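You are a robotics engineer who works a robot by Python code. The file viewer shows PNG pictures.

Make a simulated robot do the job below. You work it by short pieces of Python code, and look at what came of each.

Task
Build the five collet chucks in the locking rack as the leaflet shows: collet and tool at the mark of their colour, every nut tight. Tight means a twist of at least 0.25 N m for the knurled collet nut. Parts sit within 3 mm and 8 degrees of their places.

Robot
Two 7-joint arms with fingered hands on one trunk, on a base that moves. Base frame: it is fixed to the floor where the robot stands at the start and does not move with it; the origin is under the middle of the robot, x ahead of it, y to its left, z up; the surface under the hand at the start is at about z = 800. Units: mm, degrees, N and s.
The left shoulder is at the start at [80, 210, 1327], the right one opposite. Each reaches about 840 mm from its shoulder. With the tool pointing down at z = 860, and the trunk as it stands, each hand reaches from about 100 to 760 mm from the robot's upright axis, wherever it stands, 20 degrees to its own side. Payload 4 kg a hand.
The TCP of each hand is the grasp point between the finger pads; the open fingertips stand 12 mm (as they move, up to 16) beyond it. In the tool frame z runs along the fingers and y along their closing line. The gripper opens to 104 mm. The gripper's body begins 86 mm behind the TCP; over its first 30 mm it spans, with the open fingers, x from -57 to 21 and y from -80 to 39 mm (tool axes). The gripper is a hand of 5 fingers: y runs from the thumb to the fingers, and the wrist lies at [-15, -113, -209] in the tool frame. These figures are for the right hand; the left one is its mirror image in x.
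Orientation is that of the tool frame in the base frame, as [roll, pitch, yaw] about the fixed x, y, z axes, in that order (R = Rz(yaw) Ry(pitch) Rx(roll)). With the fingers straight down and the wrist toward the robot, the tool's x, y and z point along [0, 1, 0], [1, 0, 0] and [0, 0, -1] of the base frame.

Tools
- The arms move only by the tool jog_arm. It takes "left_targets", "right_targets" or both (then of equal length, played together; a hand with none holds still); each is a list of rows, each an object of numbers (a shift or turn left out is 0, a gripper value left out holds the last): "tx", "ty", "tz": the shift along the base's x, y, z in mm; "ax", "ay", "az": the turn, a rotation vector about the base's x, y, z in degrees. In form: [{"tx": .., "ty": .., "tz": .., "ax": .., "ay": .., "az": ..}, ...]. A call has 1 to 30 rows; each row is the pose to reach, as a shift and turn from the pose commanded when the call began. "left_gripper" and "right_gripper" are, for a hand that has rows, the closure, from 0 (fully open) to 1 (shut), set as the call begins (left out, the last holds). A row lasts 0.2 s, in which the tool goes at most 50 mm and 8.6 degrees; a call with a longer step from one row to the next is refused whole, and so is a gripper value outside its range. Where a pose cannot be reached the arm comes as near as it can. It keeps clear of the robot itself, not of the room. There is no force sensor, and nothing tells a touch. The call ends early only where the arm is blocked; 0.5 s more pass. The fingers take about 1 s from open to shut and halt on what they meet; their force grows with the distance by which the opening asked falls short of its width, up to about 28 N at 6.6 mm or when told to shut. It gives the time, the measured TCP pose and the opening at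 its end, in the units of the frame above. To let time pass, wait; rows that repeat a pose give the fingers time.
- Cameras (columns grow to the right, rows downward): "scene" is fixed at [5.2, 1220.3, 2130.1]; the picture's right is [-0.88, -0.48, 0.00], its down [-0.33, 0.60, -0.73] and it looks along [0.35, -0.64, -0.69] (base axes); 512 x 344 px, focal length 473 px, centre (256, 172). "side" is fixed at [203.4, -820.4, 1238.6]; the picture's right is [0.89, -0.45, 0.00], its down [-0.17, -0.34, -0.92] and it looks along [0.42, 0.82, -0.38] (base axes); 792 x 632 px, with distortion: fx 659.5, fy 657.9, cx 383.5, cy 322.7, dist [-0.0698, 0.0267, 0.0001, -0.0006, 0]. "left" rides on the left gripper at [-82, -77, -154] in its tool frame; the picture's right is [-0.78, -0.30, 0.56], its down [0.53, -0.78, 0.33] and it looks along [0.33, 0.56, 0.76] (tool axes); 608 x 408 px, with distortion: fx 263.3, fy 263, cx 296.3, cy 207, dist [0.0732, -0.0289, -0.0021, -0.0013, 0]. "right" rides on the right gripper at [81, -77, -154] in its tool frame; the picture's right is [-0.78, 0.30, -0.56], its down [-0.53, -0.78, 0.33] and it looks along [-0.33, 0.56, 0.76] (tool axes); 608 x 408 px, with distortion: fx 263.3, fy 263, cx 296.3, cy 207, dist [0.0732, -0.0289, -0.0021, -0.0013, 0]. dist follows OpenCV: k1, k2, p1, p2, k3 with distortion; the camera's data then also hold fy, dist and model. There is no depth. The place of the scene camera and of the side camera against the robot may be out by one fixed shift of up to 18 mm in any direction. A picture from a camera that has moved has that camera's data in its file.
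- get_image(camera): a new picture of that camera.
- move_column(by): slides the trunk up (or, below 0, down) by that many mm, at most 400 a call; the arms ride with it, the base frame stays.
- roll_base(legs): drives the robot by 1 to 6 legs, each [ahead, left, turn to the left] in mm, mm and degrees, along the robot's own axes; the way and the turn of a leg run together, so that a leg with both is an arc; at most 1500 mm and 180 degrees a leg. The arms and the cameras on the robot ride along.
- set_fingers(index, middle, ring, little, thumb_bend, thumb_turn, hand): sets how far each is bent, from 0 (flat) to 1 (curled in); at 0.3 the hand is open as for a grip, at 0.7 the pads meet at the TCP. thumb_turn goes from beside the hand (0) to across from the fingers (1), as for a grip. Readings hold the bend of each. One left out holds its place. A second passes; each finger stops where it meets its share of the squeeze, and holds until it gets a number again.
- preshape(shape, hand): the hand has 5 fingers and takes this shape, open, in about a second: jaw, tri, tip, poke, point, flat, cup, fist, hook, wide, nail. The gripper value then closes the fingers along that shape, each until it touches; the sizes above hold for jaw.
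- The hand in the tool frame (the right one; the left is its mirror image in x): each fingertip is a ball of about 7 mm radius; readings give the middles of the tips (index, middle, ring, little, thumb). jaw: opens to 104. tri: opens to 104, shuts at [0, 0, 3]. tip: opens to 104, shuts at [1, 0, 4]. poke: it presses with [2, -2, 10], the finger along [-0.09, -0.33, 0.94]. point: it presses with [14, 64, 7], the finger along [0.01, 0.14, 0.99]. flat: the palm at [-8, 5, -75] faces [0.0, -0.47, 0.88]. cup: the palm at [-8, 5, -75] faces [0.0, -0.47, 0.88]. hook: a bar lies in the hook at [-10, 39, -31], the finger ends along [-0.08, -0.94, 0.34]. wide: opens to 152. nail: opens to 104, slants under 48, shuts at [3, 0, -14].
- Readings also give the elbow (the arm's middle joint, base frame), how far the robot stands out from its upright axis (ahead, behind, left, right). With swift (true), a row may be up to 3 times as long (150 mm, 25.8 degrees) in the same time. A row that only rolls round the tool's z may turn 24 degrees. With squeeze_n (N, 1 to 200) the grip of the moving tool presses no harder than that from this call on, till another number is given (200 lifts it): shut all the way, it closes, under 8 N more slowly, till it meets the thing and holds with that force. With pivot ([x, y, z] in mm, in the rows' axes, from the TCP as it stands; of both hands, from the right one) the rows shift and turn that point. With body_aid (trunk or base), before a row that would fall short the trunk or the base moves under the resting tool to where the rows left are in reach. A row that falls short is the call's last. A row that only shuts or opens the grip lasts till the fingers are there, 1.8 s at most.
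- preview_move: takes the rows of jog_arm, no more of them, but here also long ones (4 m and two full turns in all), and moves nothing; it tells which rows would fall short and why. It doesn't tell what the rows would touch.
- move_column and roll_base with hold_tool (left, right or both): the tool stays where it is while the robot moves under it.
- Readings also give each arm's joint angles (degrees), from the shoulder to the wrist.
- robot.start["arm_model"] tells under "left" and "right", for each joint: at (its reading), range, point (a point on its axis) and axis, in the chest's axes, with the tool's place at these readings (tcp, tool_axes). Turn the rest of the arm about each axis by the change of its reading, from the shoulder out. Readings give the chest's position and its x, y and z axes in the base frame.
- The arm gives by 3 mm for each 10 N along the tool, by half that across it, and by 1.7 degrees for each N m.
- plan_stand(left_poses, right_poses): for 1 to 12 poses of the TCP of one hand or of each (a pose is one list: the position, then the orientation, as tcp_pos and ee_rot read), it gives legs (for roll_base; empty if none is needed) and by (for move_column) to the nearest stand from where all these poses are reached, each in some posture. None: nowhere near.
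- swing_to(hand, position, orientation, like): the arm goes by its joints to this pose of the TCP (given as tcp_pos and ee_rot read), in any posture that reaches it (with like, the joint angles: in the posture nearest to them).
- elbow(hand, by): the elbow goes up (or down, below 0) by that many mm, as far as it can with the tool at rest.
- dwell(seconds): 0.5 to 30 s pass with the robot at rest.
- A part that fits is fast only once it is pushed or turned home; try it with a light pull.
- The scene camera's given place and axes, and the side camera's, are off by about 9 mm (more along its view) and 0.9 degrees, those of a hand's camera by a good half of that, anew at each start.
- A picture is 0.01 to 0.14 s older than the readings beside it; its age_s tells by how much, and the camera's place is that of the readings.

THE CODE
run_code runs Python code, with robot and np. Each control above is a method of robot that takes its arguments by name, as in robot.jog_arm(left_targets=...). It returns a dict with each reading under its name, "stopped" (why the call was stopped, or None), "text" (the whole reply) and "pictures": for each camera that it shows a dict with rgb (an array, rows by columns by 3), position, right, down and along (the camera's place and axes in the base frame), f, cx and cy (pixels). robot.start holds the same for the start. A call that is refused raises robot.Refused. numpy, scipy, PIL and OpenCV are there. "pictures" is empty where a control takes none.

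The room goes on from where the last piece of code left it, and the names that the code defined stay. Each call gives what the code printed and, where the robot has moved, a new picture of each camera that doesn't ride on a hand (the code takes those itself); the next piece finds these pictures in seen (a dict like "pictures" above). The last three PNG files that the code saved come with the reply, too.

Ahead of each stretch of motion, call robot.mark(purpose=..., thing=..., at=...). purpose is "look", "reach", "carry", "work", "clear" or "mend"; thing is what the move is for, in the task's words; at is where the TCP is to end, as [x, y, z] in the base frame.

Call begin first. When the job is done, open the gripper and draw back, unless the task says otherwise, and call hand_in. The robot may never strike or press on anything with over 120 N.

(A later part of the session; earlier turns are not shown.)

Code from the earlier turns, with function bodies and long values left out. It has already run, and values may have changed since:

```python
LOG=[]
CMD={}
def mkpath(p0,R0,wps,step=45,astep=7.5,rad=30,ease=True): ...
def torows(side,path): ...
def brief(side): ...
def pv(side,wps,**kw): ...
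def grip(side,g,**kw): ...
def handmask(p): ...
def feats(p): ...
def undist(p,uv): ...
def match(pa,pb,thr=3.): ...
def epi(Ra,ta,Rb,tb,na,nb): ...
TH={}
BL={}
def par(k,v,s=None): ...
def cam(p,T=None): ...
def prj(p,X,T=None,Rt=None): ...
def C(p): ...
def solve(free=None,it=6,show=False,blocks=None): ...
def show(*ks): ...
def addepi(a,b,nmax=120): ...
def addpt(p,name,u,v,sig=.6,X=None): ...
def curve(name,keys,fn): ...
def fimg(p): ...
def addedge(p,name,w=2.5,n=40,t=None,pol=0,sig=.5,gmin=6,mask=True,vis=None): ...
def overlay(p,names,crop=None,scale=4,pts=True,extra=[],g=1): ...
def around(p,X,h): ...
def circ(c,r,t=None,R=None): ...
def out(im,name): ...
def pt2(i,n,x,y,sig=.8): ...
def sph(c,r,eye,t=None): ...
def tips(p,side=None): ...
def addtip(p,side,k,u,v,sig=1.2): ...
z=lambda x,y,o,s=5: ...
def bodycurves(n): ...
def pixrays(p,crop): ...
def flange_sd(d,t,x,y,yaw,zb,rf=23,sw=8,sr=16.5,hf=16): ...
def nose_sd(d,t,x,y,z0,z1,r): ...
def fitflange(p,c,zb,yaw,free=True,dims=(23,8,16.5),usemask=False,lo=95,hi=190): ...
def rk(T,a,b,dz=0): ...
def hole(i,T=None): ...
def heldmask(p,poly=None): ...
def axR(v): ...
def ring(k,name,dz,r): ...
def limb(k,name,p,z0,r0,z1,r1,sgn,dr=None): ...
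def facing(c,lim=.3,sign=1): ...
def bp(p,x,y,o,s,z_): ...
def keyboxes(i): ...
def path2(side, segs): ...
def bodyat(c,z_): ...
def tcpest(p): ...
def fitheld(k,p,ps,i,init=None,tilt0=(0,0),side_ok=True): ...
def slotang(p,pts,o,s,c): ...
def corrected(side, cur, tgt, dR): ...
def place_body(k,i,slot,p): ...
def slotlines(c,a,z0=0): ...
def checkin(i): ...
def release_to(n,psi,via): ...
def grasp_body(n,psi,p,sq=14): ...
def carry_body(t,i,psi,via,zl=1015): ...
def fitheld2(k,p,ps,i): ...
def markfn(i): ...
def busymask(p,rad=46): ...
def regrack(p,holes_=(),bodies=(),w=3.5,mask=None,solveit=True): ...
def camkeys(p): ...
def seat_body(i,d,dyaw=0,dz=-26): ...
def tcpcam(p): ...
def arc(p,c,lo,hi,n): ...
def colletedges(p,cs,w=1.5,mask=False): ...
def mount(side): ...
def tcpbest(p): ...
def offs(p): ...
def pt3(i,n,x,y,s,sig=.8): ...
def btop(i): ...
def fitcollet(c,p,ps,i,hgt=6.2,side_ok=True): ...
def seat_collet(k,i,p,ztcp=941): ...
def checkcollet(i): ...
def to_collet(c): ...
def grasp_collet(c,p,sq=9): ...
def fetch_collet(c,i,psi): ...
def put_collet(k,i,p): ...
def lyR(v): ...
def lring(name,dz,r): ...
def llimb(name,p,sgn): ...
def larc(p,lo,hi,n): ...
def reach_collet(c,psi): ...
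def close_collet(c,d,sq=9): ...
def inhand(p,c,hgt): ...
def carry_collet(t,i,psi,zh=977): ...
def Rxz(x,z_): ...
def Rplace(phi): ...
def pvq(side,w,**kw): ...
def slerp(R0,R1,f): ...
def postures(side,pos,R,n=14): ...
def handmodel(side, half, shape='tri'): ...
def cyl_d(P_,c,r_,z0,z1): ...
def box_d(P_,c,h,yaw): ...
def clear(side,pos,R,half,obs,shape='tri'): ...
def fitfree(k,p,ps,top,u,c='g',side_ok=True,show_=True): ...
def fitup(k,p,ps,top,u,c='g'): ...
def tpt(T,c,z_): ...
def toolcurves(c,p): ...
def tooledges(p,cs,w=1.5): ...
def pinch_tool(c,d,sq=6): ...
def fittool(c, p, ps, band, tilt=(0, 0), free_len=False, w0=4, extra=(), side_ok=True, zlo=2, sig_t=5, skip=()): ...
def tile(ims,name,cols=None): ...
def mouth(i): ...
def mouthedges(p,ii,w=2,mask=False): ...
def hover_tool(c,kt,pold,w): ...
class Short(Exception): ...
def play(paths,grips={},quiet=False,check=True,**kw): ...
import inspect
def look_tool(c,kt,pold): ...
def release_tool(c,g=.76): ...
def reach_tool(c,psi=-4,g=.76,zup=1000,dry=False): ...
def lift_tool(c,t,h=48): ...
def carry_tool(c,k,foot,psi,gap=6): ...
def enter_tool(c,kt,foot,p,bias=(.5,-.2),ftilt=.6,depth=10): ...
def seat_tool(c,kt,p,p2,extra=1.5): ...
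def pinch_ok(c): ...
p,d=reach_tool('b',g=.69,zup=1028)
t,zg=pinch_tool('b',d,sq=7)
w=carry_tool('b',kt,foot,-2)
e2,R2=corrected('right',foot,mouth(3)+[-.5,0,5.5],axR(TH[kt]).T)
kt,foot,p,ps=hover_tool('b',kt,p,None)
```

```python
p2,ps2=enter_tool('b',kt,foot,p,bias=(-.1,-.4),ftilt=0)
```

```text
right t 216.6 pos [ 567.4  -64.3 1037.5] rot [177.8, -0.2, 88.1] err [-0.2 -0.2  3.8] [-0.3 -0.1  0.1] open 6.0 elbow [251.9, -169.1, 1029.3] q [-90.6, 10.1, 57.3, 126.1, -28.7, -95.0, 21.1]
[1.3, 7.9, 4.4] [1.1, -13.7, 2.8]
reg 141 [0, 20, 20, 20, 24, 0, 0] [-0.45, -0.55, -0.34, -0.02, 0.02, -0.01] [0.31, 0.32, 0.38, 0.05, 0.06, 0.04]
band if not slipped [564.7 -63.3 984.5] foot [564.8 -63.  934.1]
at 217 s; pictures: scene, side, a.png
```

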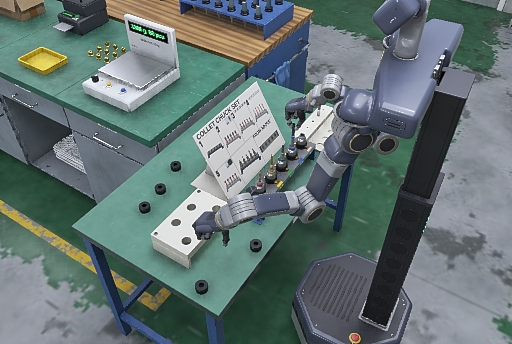

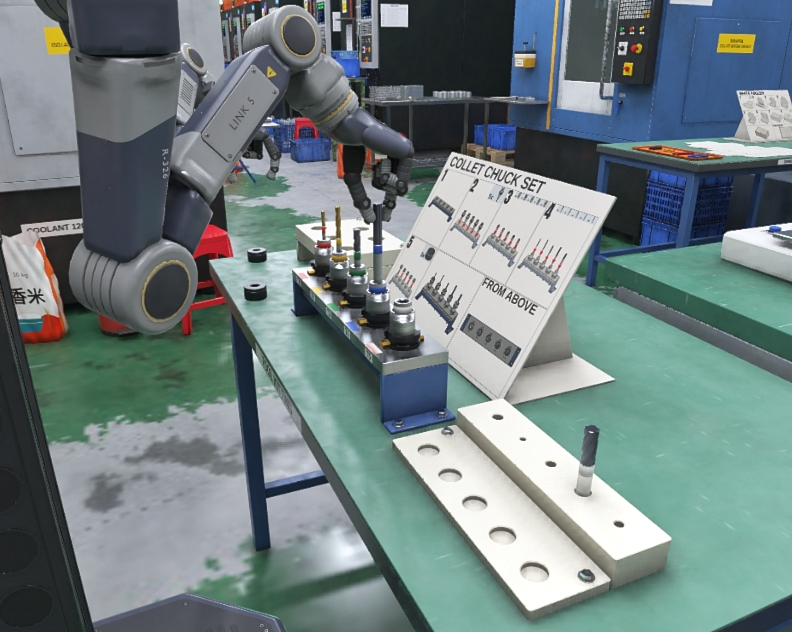

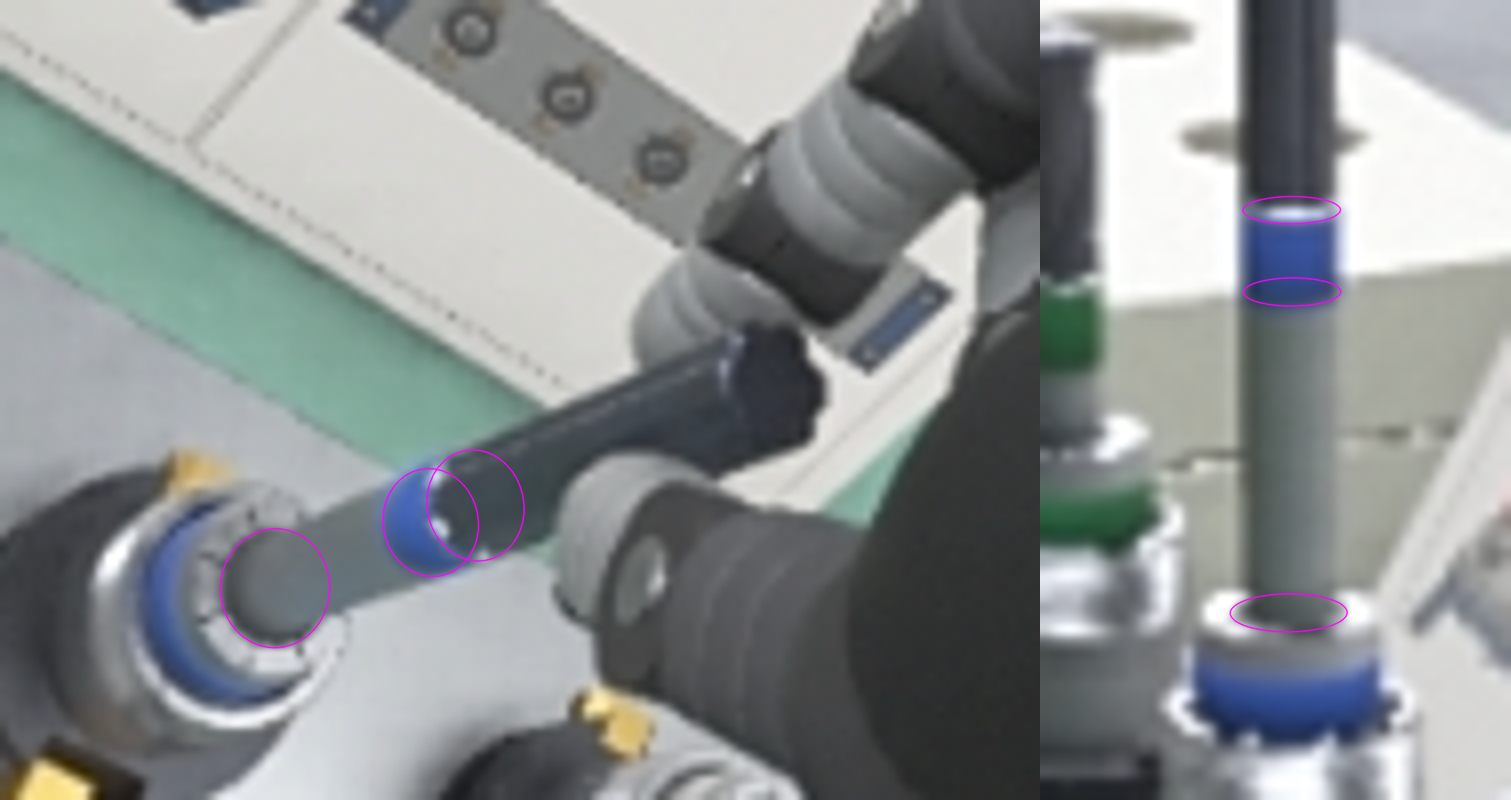

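```python
p3,ps3=seat_tool('b',kt,p,p2,extra=1.0)
```

```text
right t 218.1 pos [ 566.2  -63.1 1006.3] rot [177.7, -0.3, 88.1] err [-1.   0.9  3.9] [-0.2 -0.2  0.1] open 6.1 elbow [251.4, -217.4, 1027.9] q [-93.3, 0.5, 56.6, 123.6, -23.5, -90.9, 31.3]
[1.3, 7.9, 4.4] [0.3, -13.1, 2.2]
reg 143 [0, 19, 20, 20, 24, 0, 0] [-0.15, 0.48, 0.6, 0.01, 0.0, -0.01] [0.28, 0.3, 0.34, 0.05, 0.06, 0.04]
band if not slipped [564.4 -63.4 953.6] foot [564.6 -63.1 903.2]
at 218 s; pictures: scene, side, a.png
```

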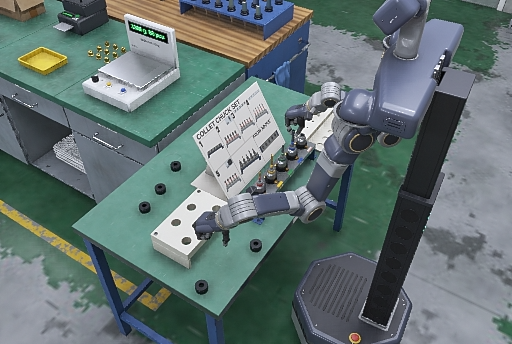

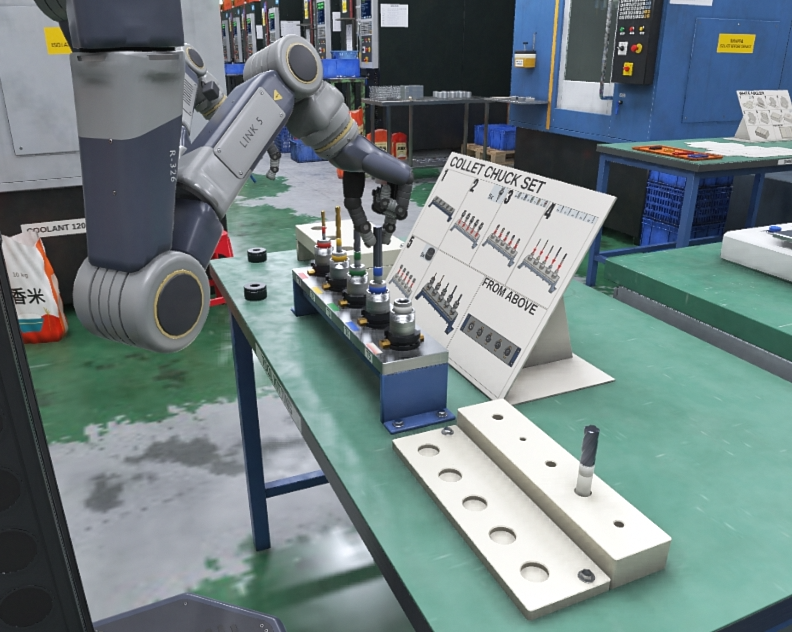

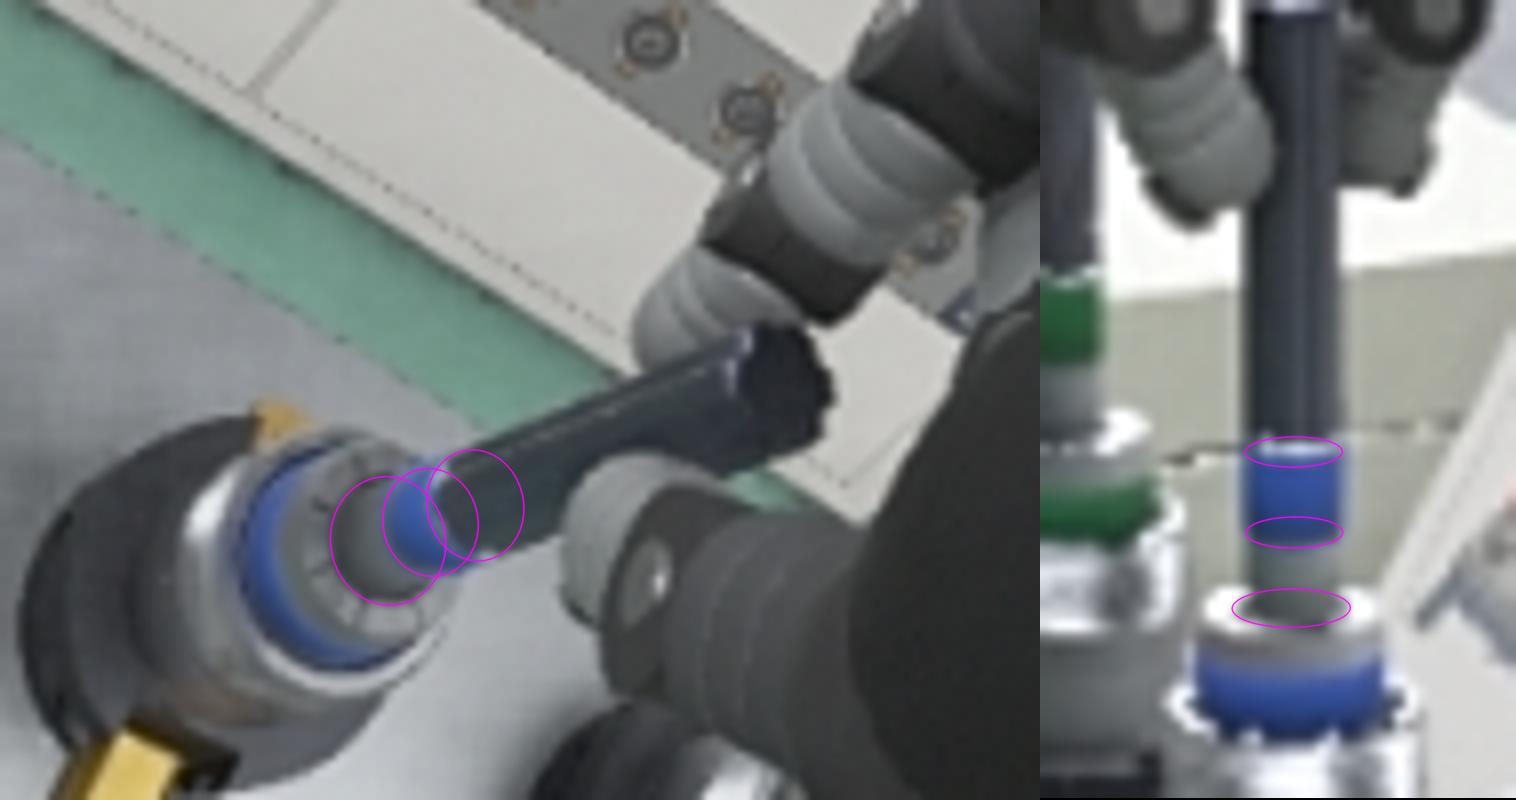

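```python
print(reach_tool('w',zup=1046,dry=True))
release_tool('b',g=.69)
p,d=reach_tool('w',g=.67,zup=1046)
```

```text
every row is in reach
right t 219.8 pos [ 567.1  -64.3 1005.4] rot [177.8, -0.2, 88.1] err [-0.1 -0.3  2.3] [-0.3 -0.1  0.1] open 34.8 elbow [249.3, -219.1, 1028.7] q [-93.4, 0.3, 56.5, 123.5, -23.4, -90.9, 31.5]
[-0.4, 23.4, 3.7] [0.7, -24.0, 2.4]
right t 224.0 pos [ 604.8 -431.3  891.7] rot [-179.9, 0.1, 86.0] err [-2.3  0.3  1.2] [-0.1  0.1 -0. ] open 36.0 elbow [364.8, -170.2, 1045.9] q [-11.3, 21.0, 73.3, 91.6, 11.7, -78.3, -60.7]
[[-0.4, 23.4, 3.7], [-8.5, -3.9, -46.6], [-25.0, -7.5, -55.3], [-35.6, -7.8, -62.1], [0.0, -25.2, 3.0]]
145 [ 0.5  0.8  0.   0.  -0.   0. ] [0.5 0.6 0.8 0.1 0.1 0.1] cam [ 605.4 -431.7  891.9] to go [0.9 0.5 0.7] in tool [ 0.5  0.8 -0.7]
at 224 s; pictures: scene, side, a.png
```

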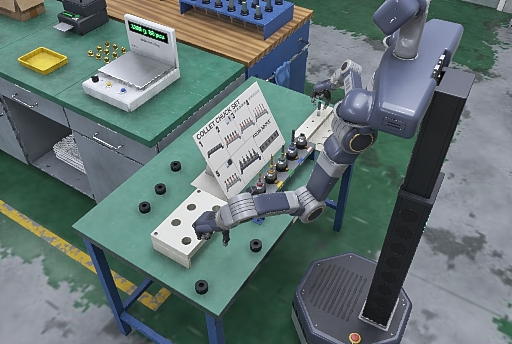

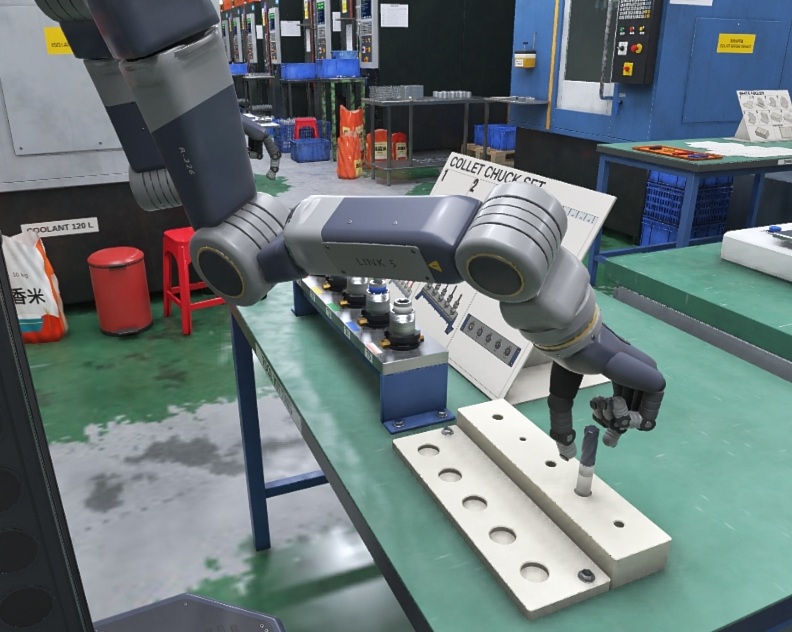

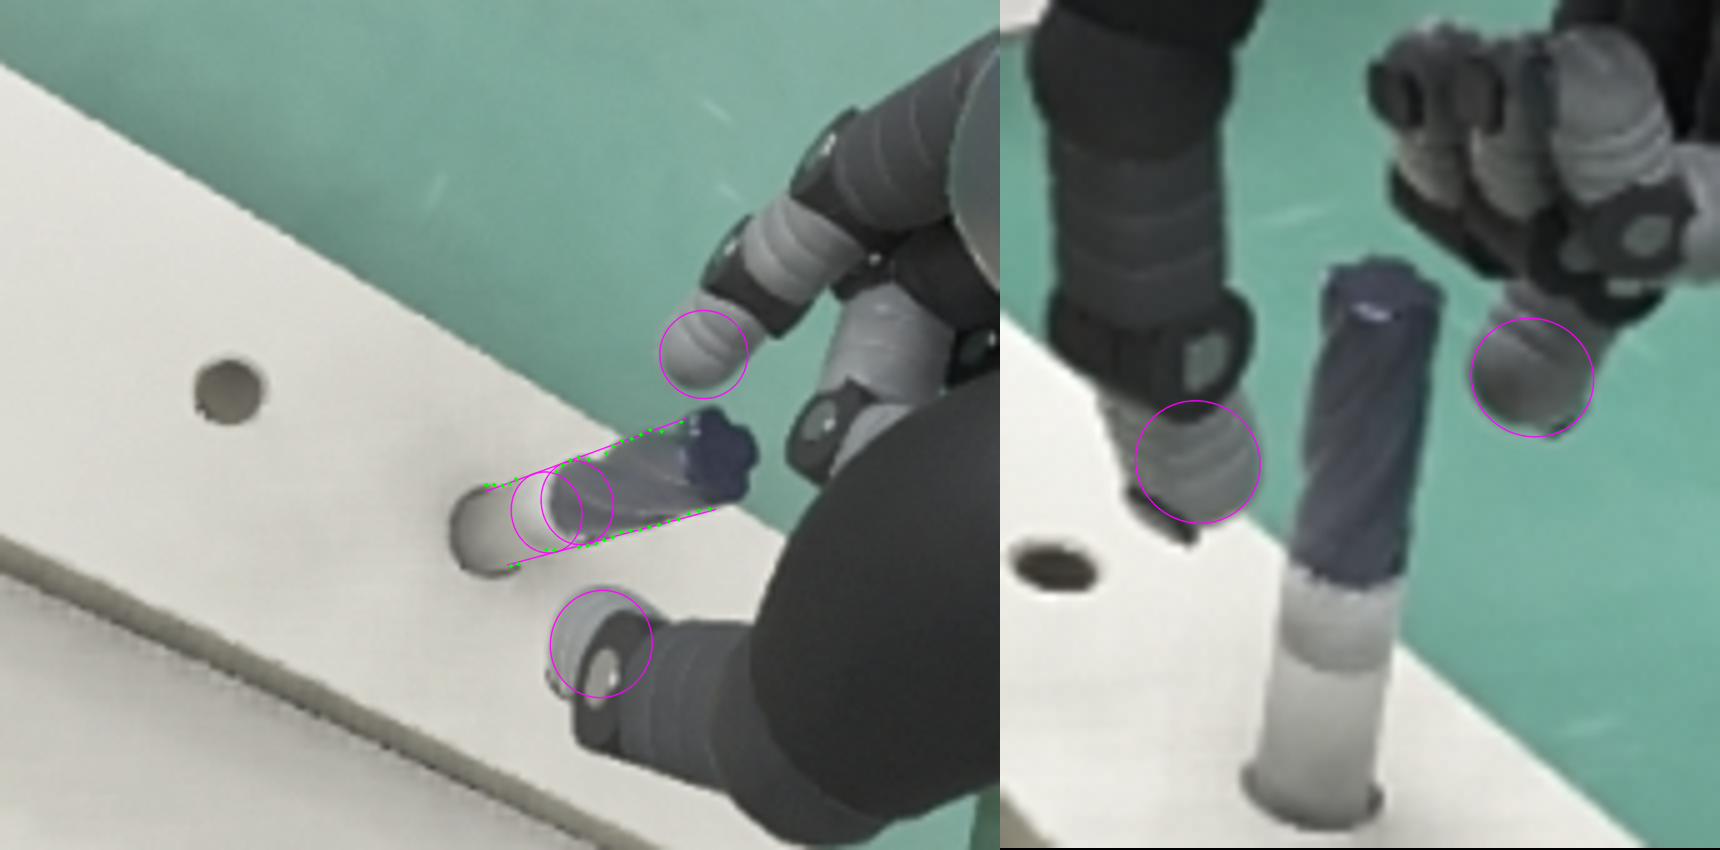

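```python
t,zg=pinch_tool('w',d,sq=7)
if pinch_ok('w'): kt,foot,p,ps=lift_tool('w',t)
```

```text
right t 226.6 pos [ 606.6 -430.4  891.8] rot [-180.0, 0.1, 86.0] err [-1.2  0.7  1.1] [-0.1  0.   0. ] open 10.6 elbow [364.8, -170.2, 1045.9] q [-11.5, 21.0, 73.3, 91.6, 11.7, -78.2, -60.5]
[0.8, 11.5, 3.3] [0.1, -13.8, 3.7]
gap 25.31284259027421 exp 24.703060040013845
right t 228.1 pos [ 605.4 -430.9  940.2] rot [-180.0, 0.2, 86.0] err [-2.4  0.2  1.5] [-0.2  0.   0. ] open 10.6 elbow [382.2, -170.1, 1053.6] q [-8.9, 25.3, 70.8, 98.1, 7.7, -86.9, -59.2]
[0.8, 11.5, 3.3] [0.1, -13.8, 3.7]
band [ 603.8 -430.6  904.6    0.6    0.7] foot [ 603.2 -430.   854.2] len [50.4] | in tool band [-0.3 -1.  35.7] foot [ 0.4 -1.8 86.1] tcp [ 605.  -430.5  940.2] offs [-2.8  0.6  1.5]
at 228 s; pictures: scene, side, b.png, a.png
```

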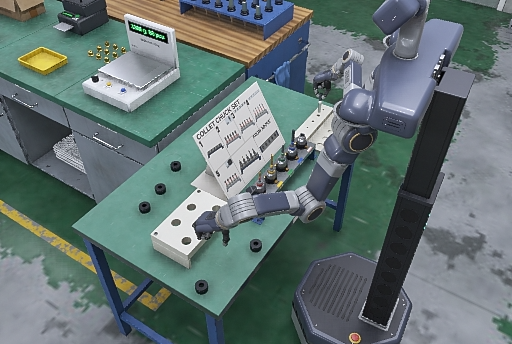

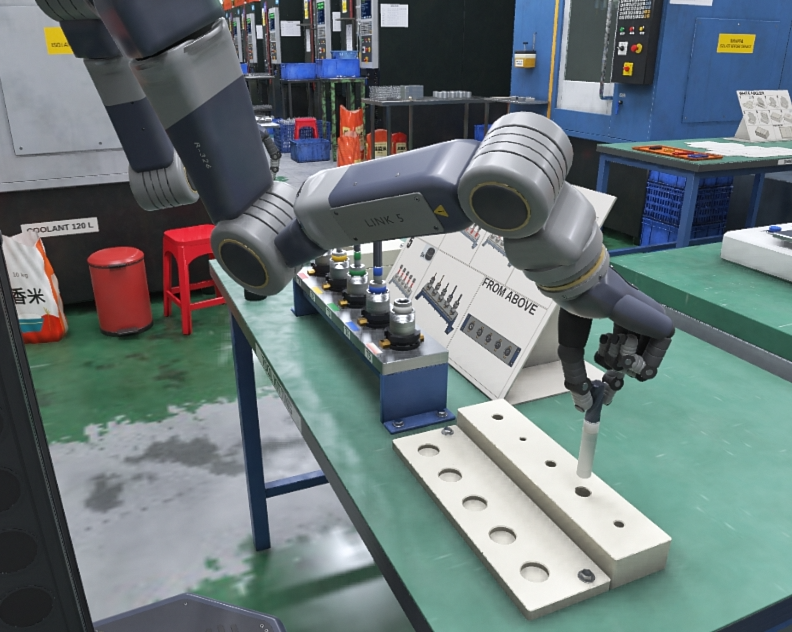

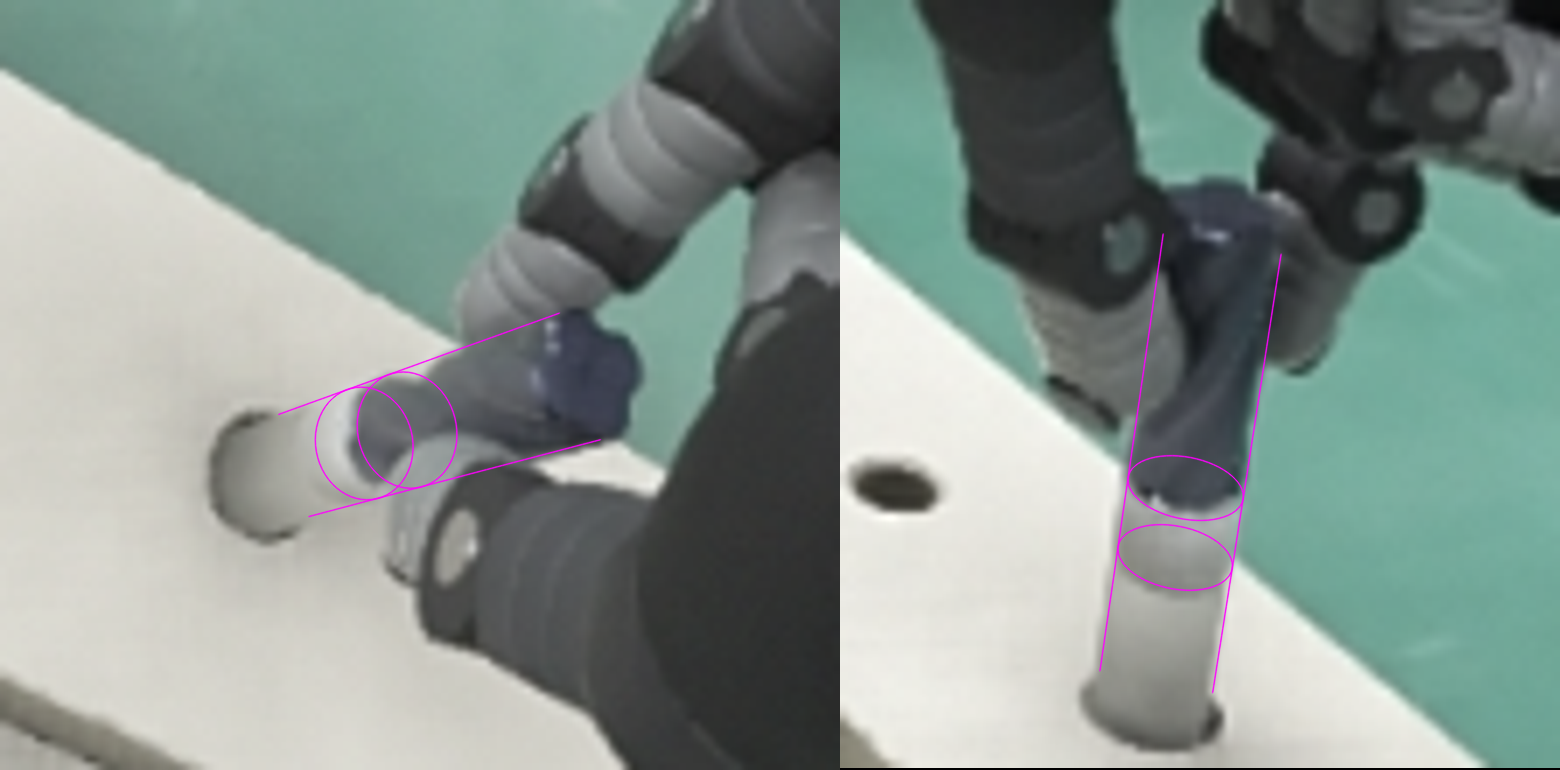

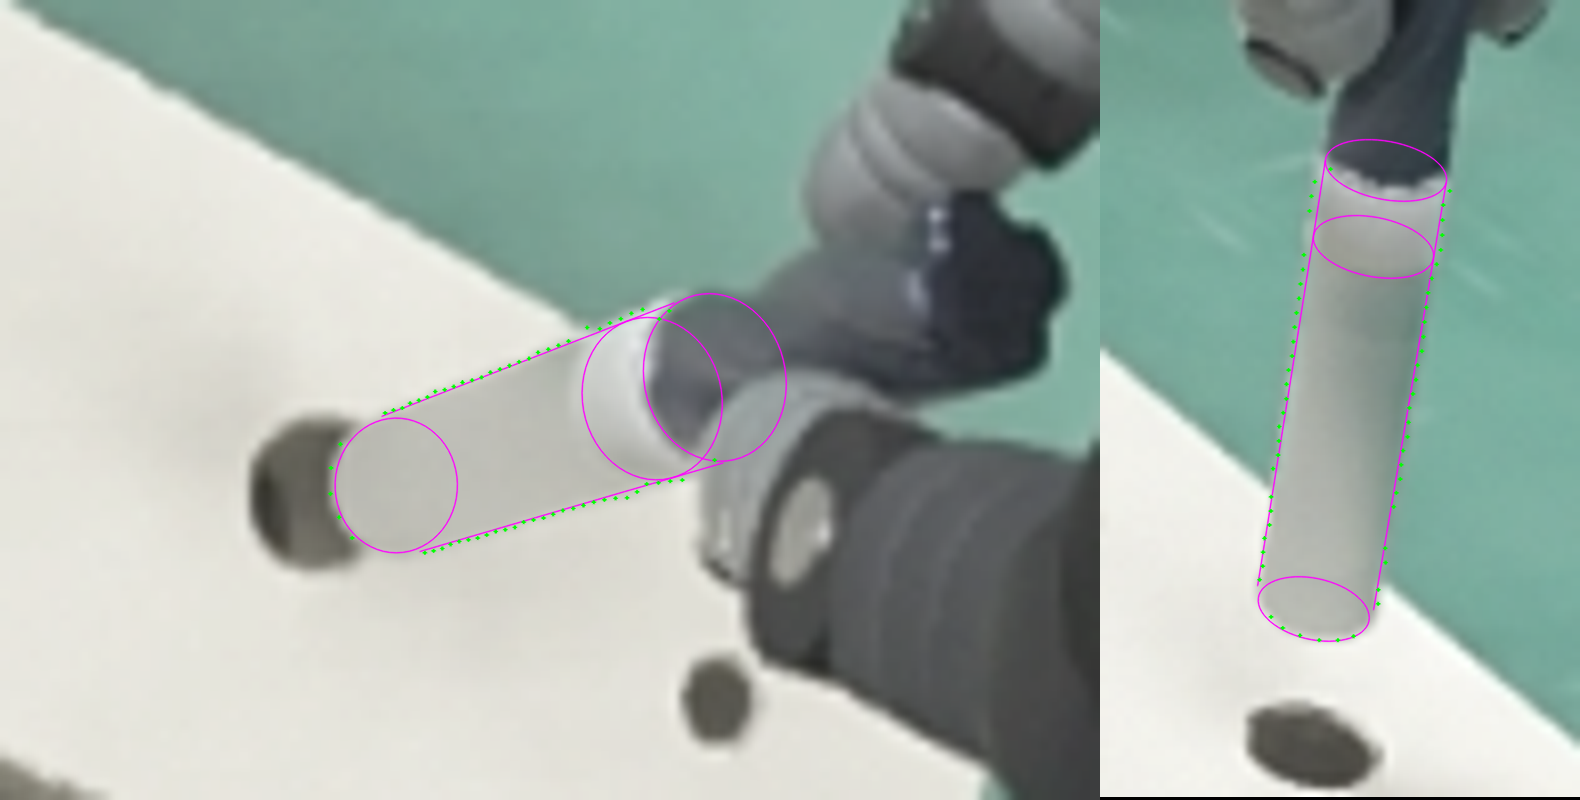

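```python
ims=[]
for i_ in (137,141,143):
    q=LOG[i_];a=prj(q,mouth(4))[0]
    ims.append(overlay(q,['mouth4'],(a[0]-22,a[1]-22,a[0]+22,a[1]+22),12,g=.9,extra=[circ(mouth(4),12.3)]))
q=LOG[144];a=prj(q,mouth(4))[0]
ims.append(overlay(q,['mouth4'],(a[0]-22,a[1]-22,a[0]+22,a[1]+22),12,g=1.3,extra=[circ(mouth(4),12.3)]))
tile(ims,'a.png'); print(mouth(4),hole(4),btop(4))
print([ (kk,len(BL[kk]) if hasattr(BL[kk],'__len__') else 0) for kk in BL if kk[0]=='e' and kk[2]=='mouth4'])
```

```text
[ 559.6 -140.3  944. ] [ 559.2 -141.5  885.7] [ 560.  -141.9  931.6]
[(('e', 66, 'mouth4'), 2)]
at 228 s; pictures: a.png
```

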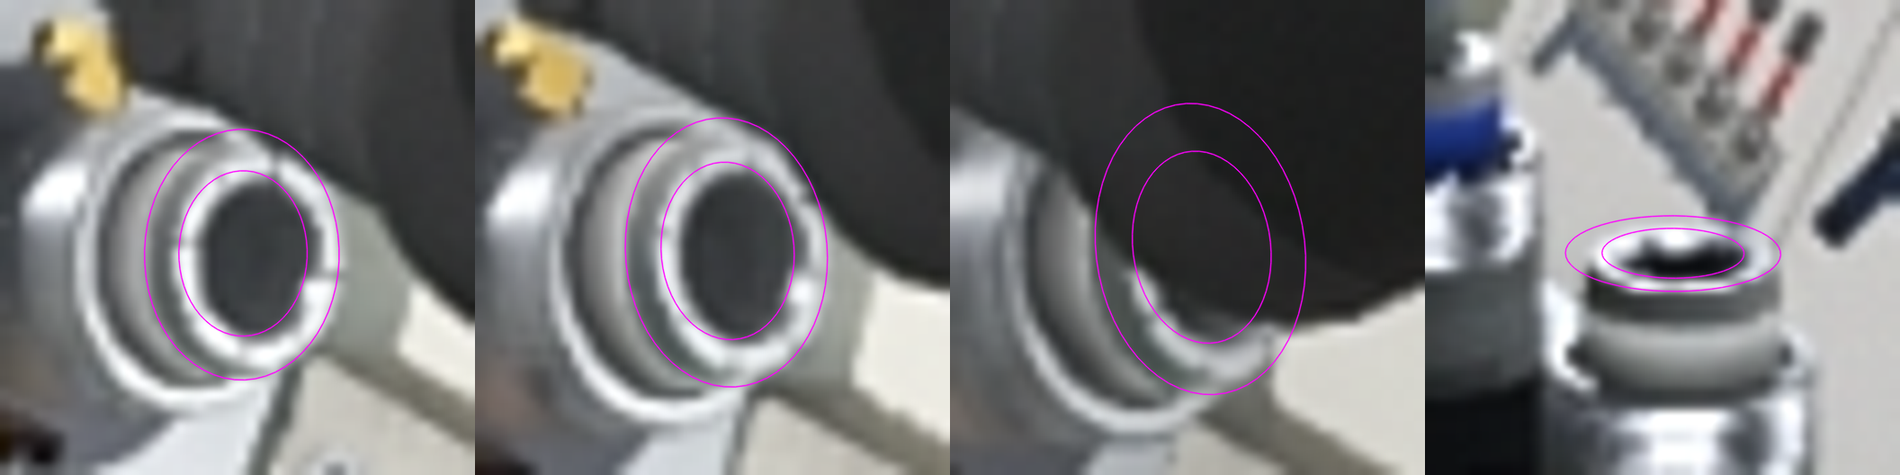

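```python
BL.pop(('e',66,'mouth4'),None)
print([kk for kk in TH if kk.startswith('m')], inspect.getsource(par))
TH['m4'][:]=[559.6,-141.7]
par('mr4x',[7.3],[1.]);curve('mouth4x',['m4','mz','mr4x'],lambda T,t:circ([*T['m4'],T['mz'][0]],T['mr4x'][0],t))
for w_ in(2,1.2,1.0):
    for i_ in(137,139,141): addedge(LOG[i_],'mouth4x',w=w_,n=24,pol=-1,mask=False,gmin=10)
    addedge(LOG[144],'mouth4x',w=1,n=24,pol=-1,mask=False,gmin=10)
    solve(free=['m4','mr4x'])
print(TH['m4'],TH['mr4x'])
ims=[]
for i_ in (137,139,141,144):
    q=LOG[i_];a=prj(q,mouth(4))[0]
    ims.append(overlay(q,['mouth4x'],(a[0]-20,a[1]-20,a[0]+20,a[1]+20),11,g=.9,extra=[circ(mouth(4),10.5)]))
tile(ims,'a.png')
```

```text
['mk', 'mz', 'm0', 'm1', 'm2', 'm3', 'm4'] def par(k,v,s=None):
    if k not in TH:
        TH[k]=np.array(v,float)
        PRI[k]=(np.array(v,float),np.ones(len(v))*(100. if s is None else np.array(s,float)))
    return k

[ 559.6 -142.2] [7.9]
at 228 s; pictures: a.png
```

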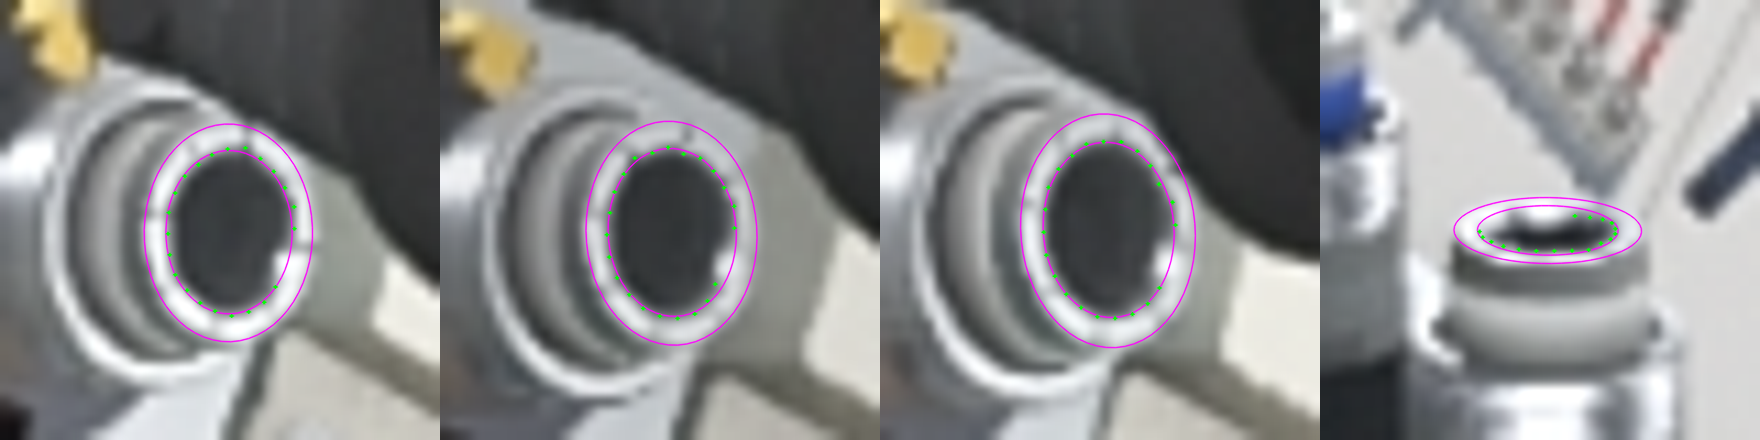

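```python
w=carry_tool('w',kt,foot,-4);print([np.round(x[0]) for x in w])
kt,foot,p,ps=hover_tool('w',kt,p,w)
```

```text
every row is in reach
[array([ 590., -428., 1022.]), array([ 568., -212., 1047.]), array([ 563., -154., 1047.]), array([ 563., -142., 1035.])]
right t 230.9 pos [ 563.6 -141.5 1036.6] rot [179.0, 0.7, 86.2] err [0.5 0.8 2. ] [-0.1 -0.2  0.2] open 11.5 elbow [247.8, -220.0, 1027.4] q [-82.1, -0.8, 62.2, 132.8, -14.5, -96.8, 17.4]
[0.8, 11.5, 3.3] [1.1, -13.4, 2.8]
151 152
reg 151 [0, 0, 20, 20, 22, 0, 7] [-0.34, -0.44, -0.4, -0.0, 0.01, -0.05] [0.31, 0.32, 0.36, 0.05, 0.06, 0.04]
band [ 561.9 -141.7  998.6   -0.3   -0.4] foot [ 562.3 -141.9  948.1] len [50.4] | in tool band [ 1.3 -1.2 37.7] foot [ 1.7 -1.6 88.1] tcp [ 562.8 -142.1 1036.4] offs [-0.3  0.2  1.8]
mouth [ 559.6 -142.2  944. ] foot-mouth [2.7 0.3 4.1]
at 231 s; pictures: scene, side, a.png
```

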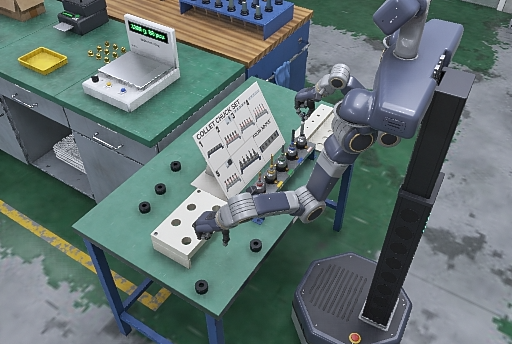

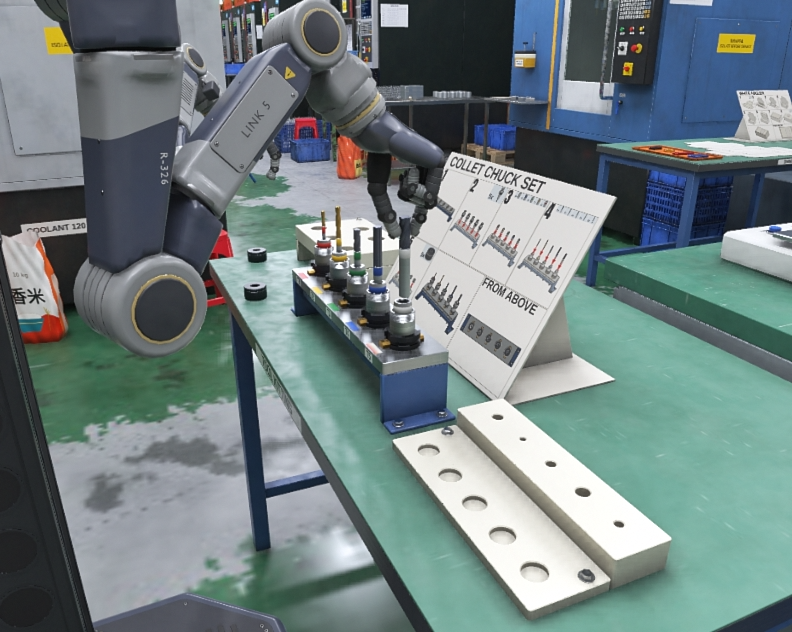

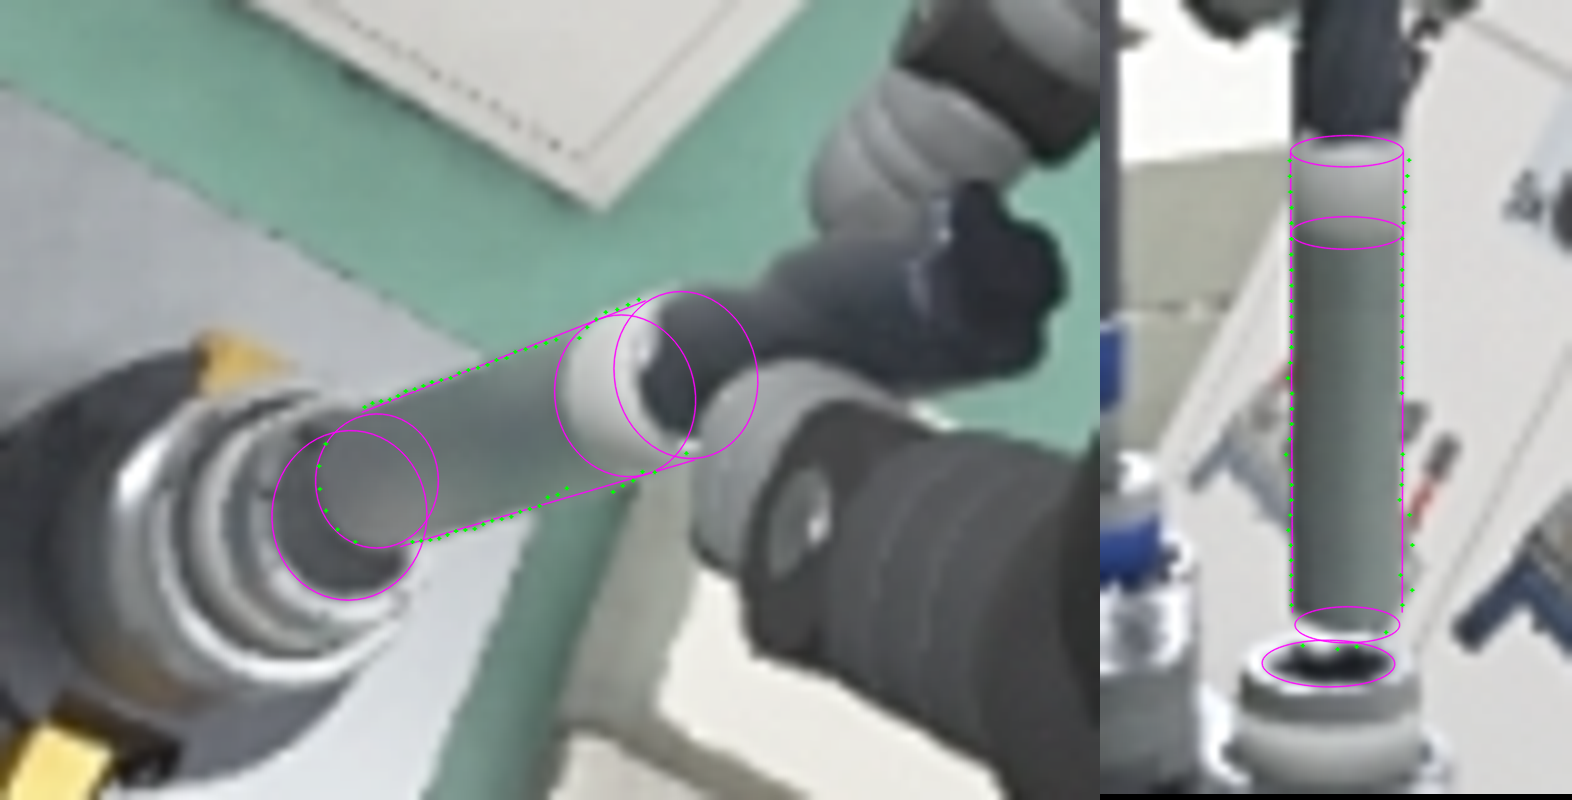

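```python
e,R=CMD['right'];e1=e+[-2.3,-.2,-.5]
pa=[(e1,R),(e1-[0,0,1],R)]+[(e1-[0,0,d_],R) for d_ in(2.5,5,9,14)]
r=play({'right':pa});print(r['right_fingertips'][0],r['right_fingertips'][4])
p2,ps2=look_tool('w',kt,p)
```

```text
right t 232.5 pos [ 561.1 -142.8 1020.9] rot [179.0, 0.7, 86.2] err [ 0.3 -0.3  0.8] [-0.1 -0.2  0.2] open 11.9 elbow [243.8, -259.3, 1032.0] q [-85.2, -8.4, 62.0, 131.9, -10.8, -94.2, 25.2]
[0.8, 11.5, 3.3] [0.1, -13.3, 2.6]
reg 153 [0, 0, 19, 20, 21, 0, 6] [0.39, -1.14, 0.04, -0.03, -0.01, -0.01] [0.3, 0.31, 0.36, 0.05, 0.06, 0.04]
band if not slipped [ 559.9 -142.1  984.4] foot [ 560.3 -142.4  934. ]
at 232 s; pictures: scene, side, a.png
```

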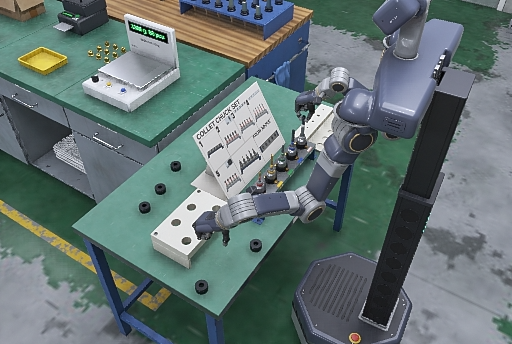

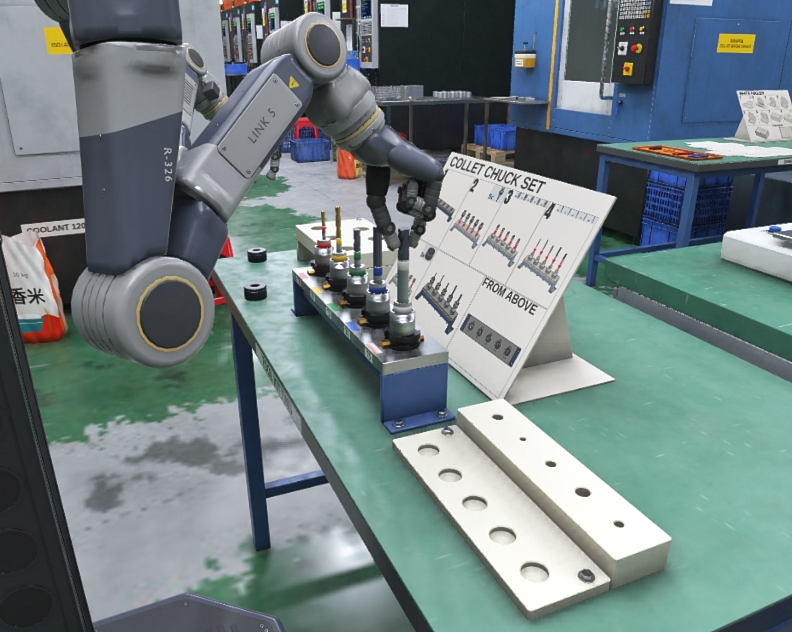

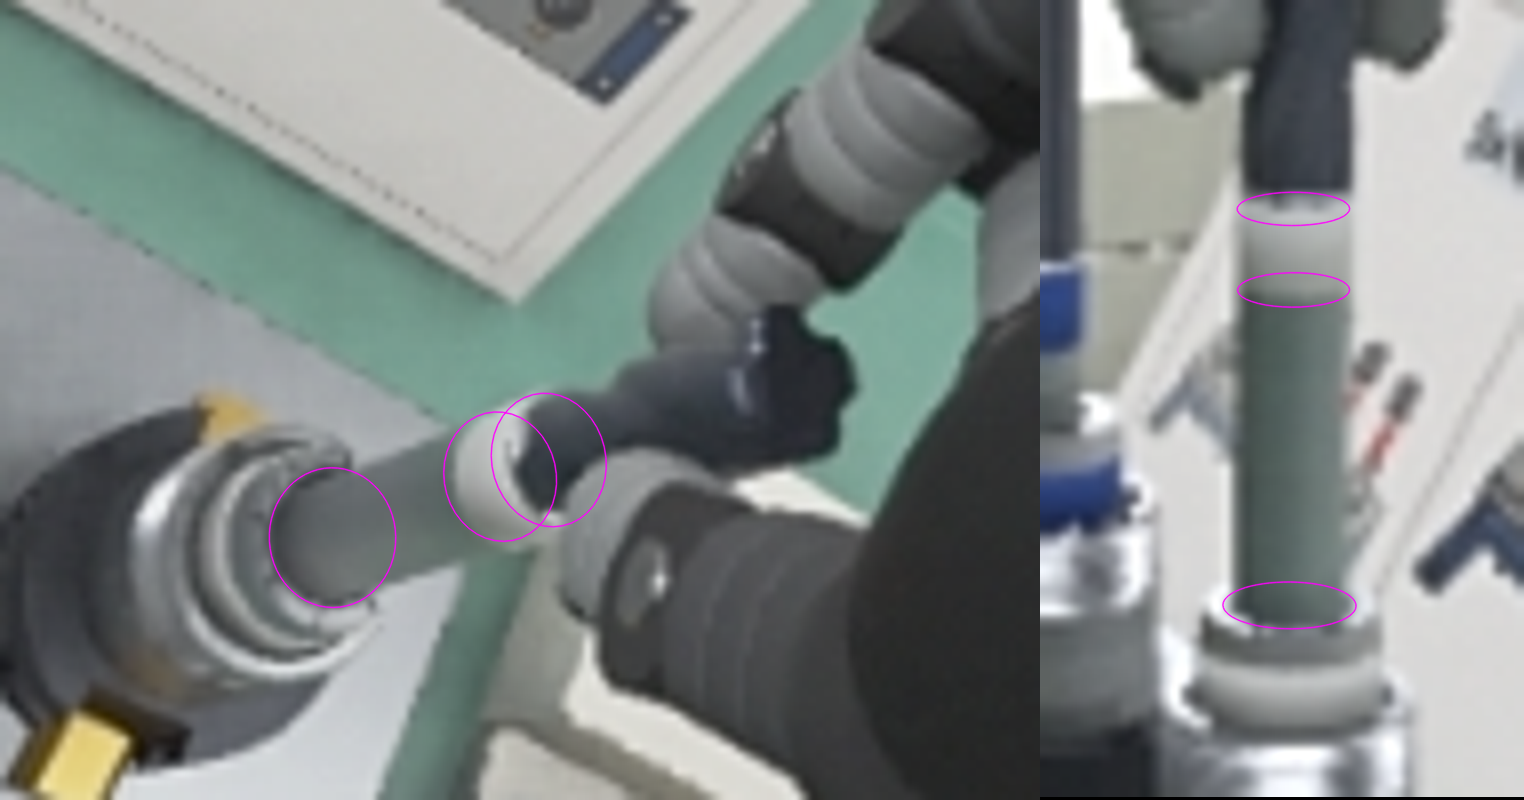

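```python
p3,ps3=seat_tool('w',kt,p,p2,extra=1.8)
```

```text
right t 233.8 pos [ 560.4 -141.6  991. ] rot [179.0, 0.6, 86.2] err [-0.3  1.   2.9] [-0.  -0.2  0.2] open 11.9 elbow [242.5, -314.3, 1047.3] q [-83.8, -18.4, 54.9, 128.6, -8.0, -87.1, 36.4]
[0.8, 11.5, 3.3] [0.1, -13.3, 2.6]
reg 155 [0, 0, 16, 20, 21, 0, 0] [-0.02, -0.77, 0.45, -0.01, -0.0, -0.06] [0.28, 0.28, 0.57, 0.06, 0.06, 0.04]
band if not slipped [ 559.2 -142.   952.4] foot [ 559.6 -142.2  902. ]
at 234 s; pictures: scene, side, a.png
```

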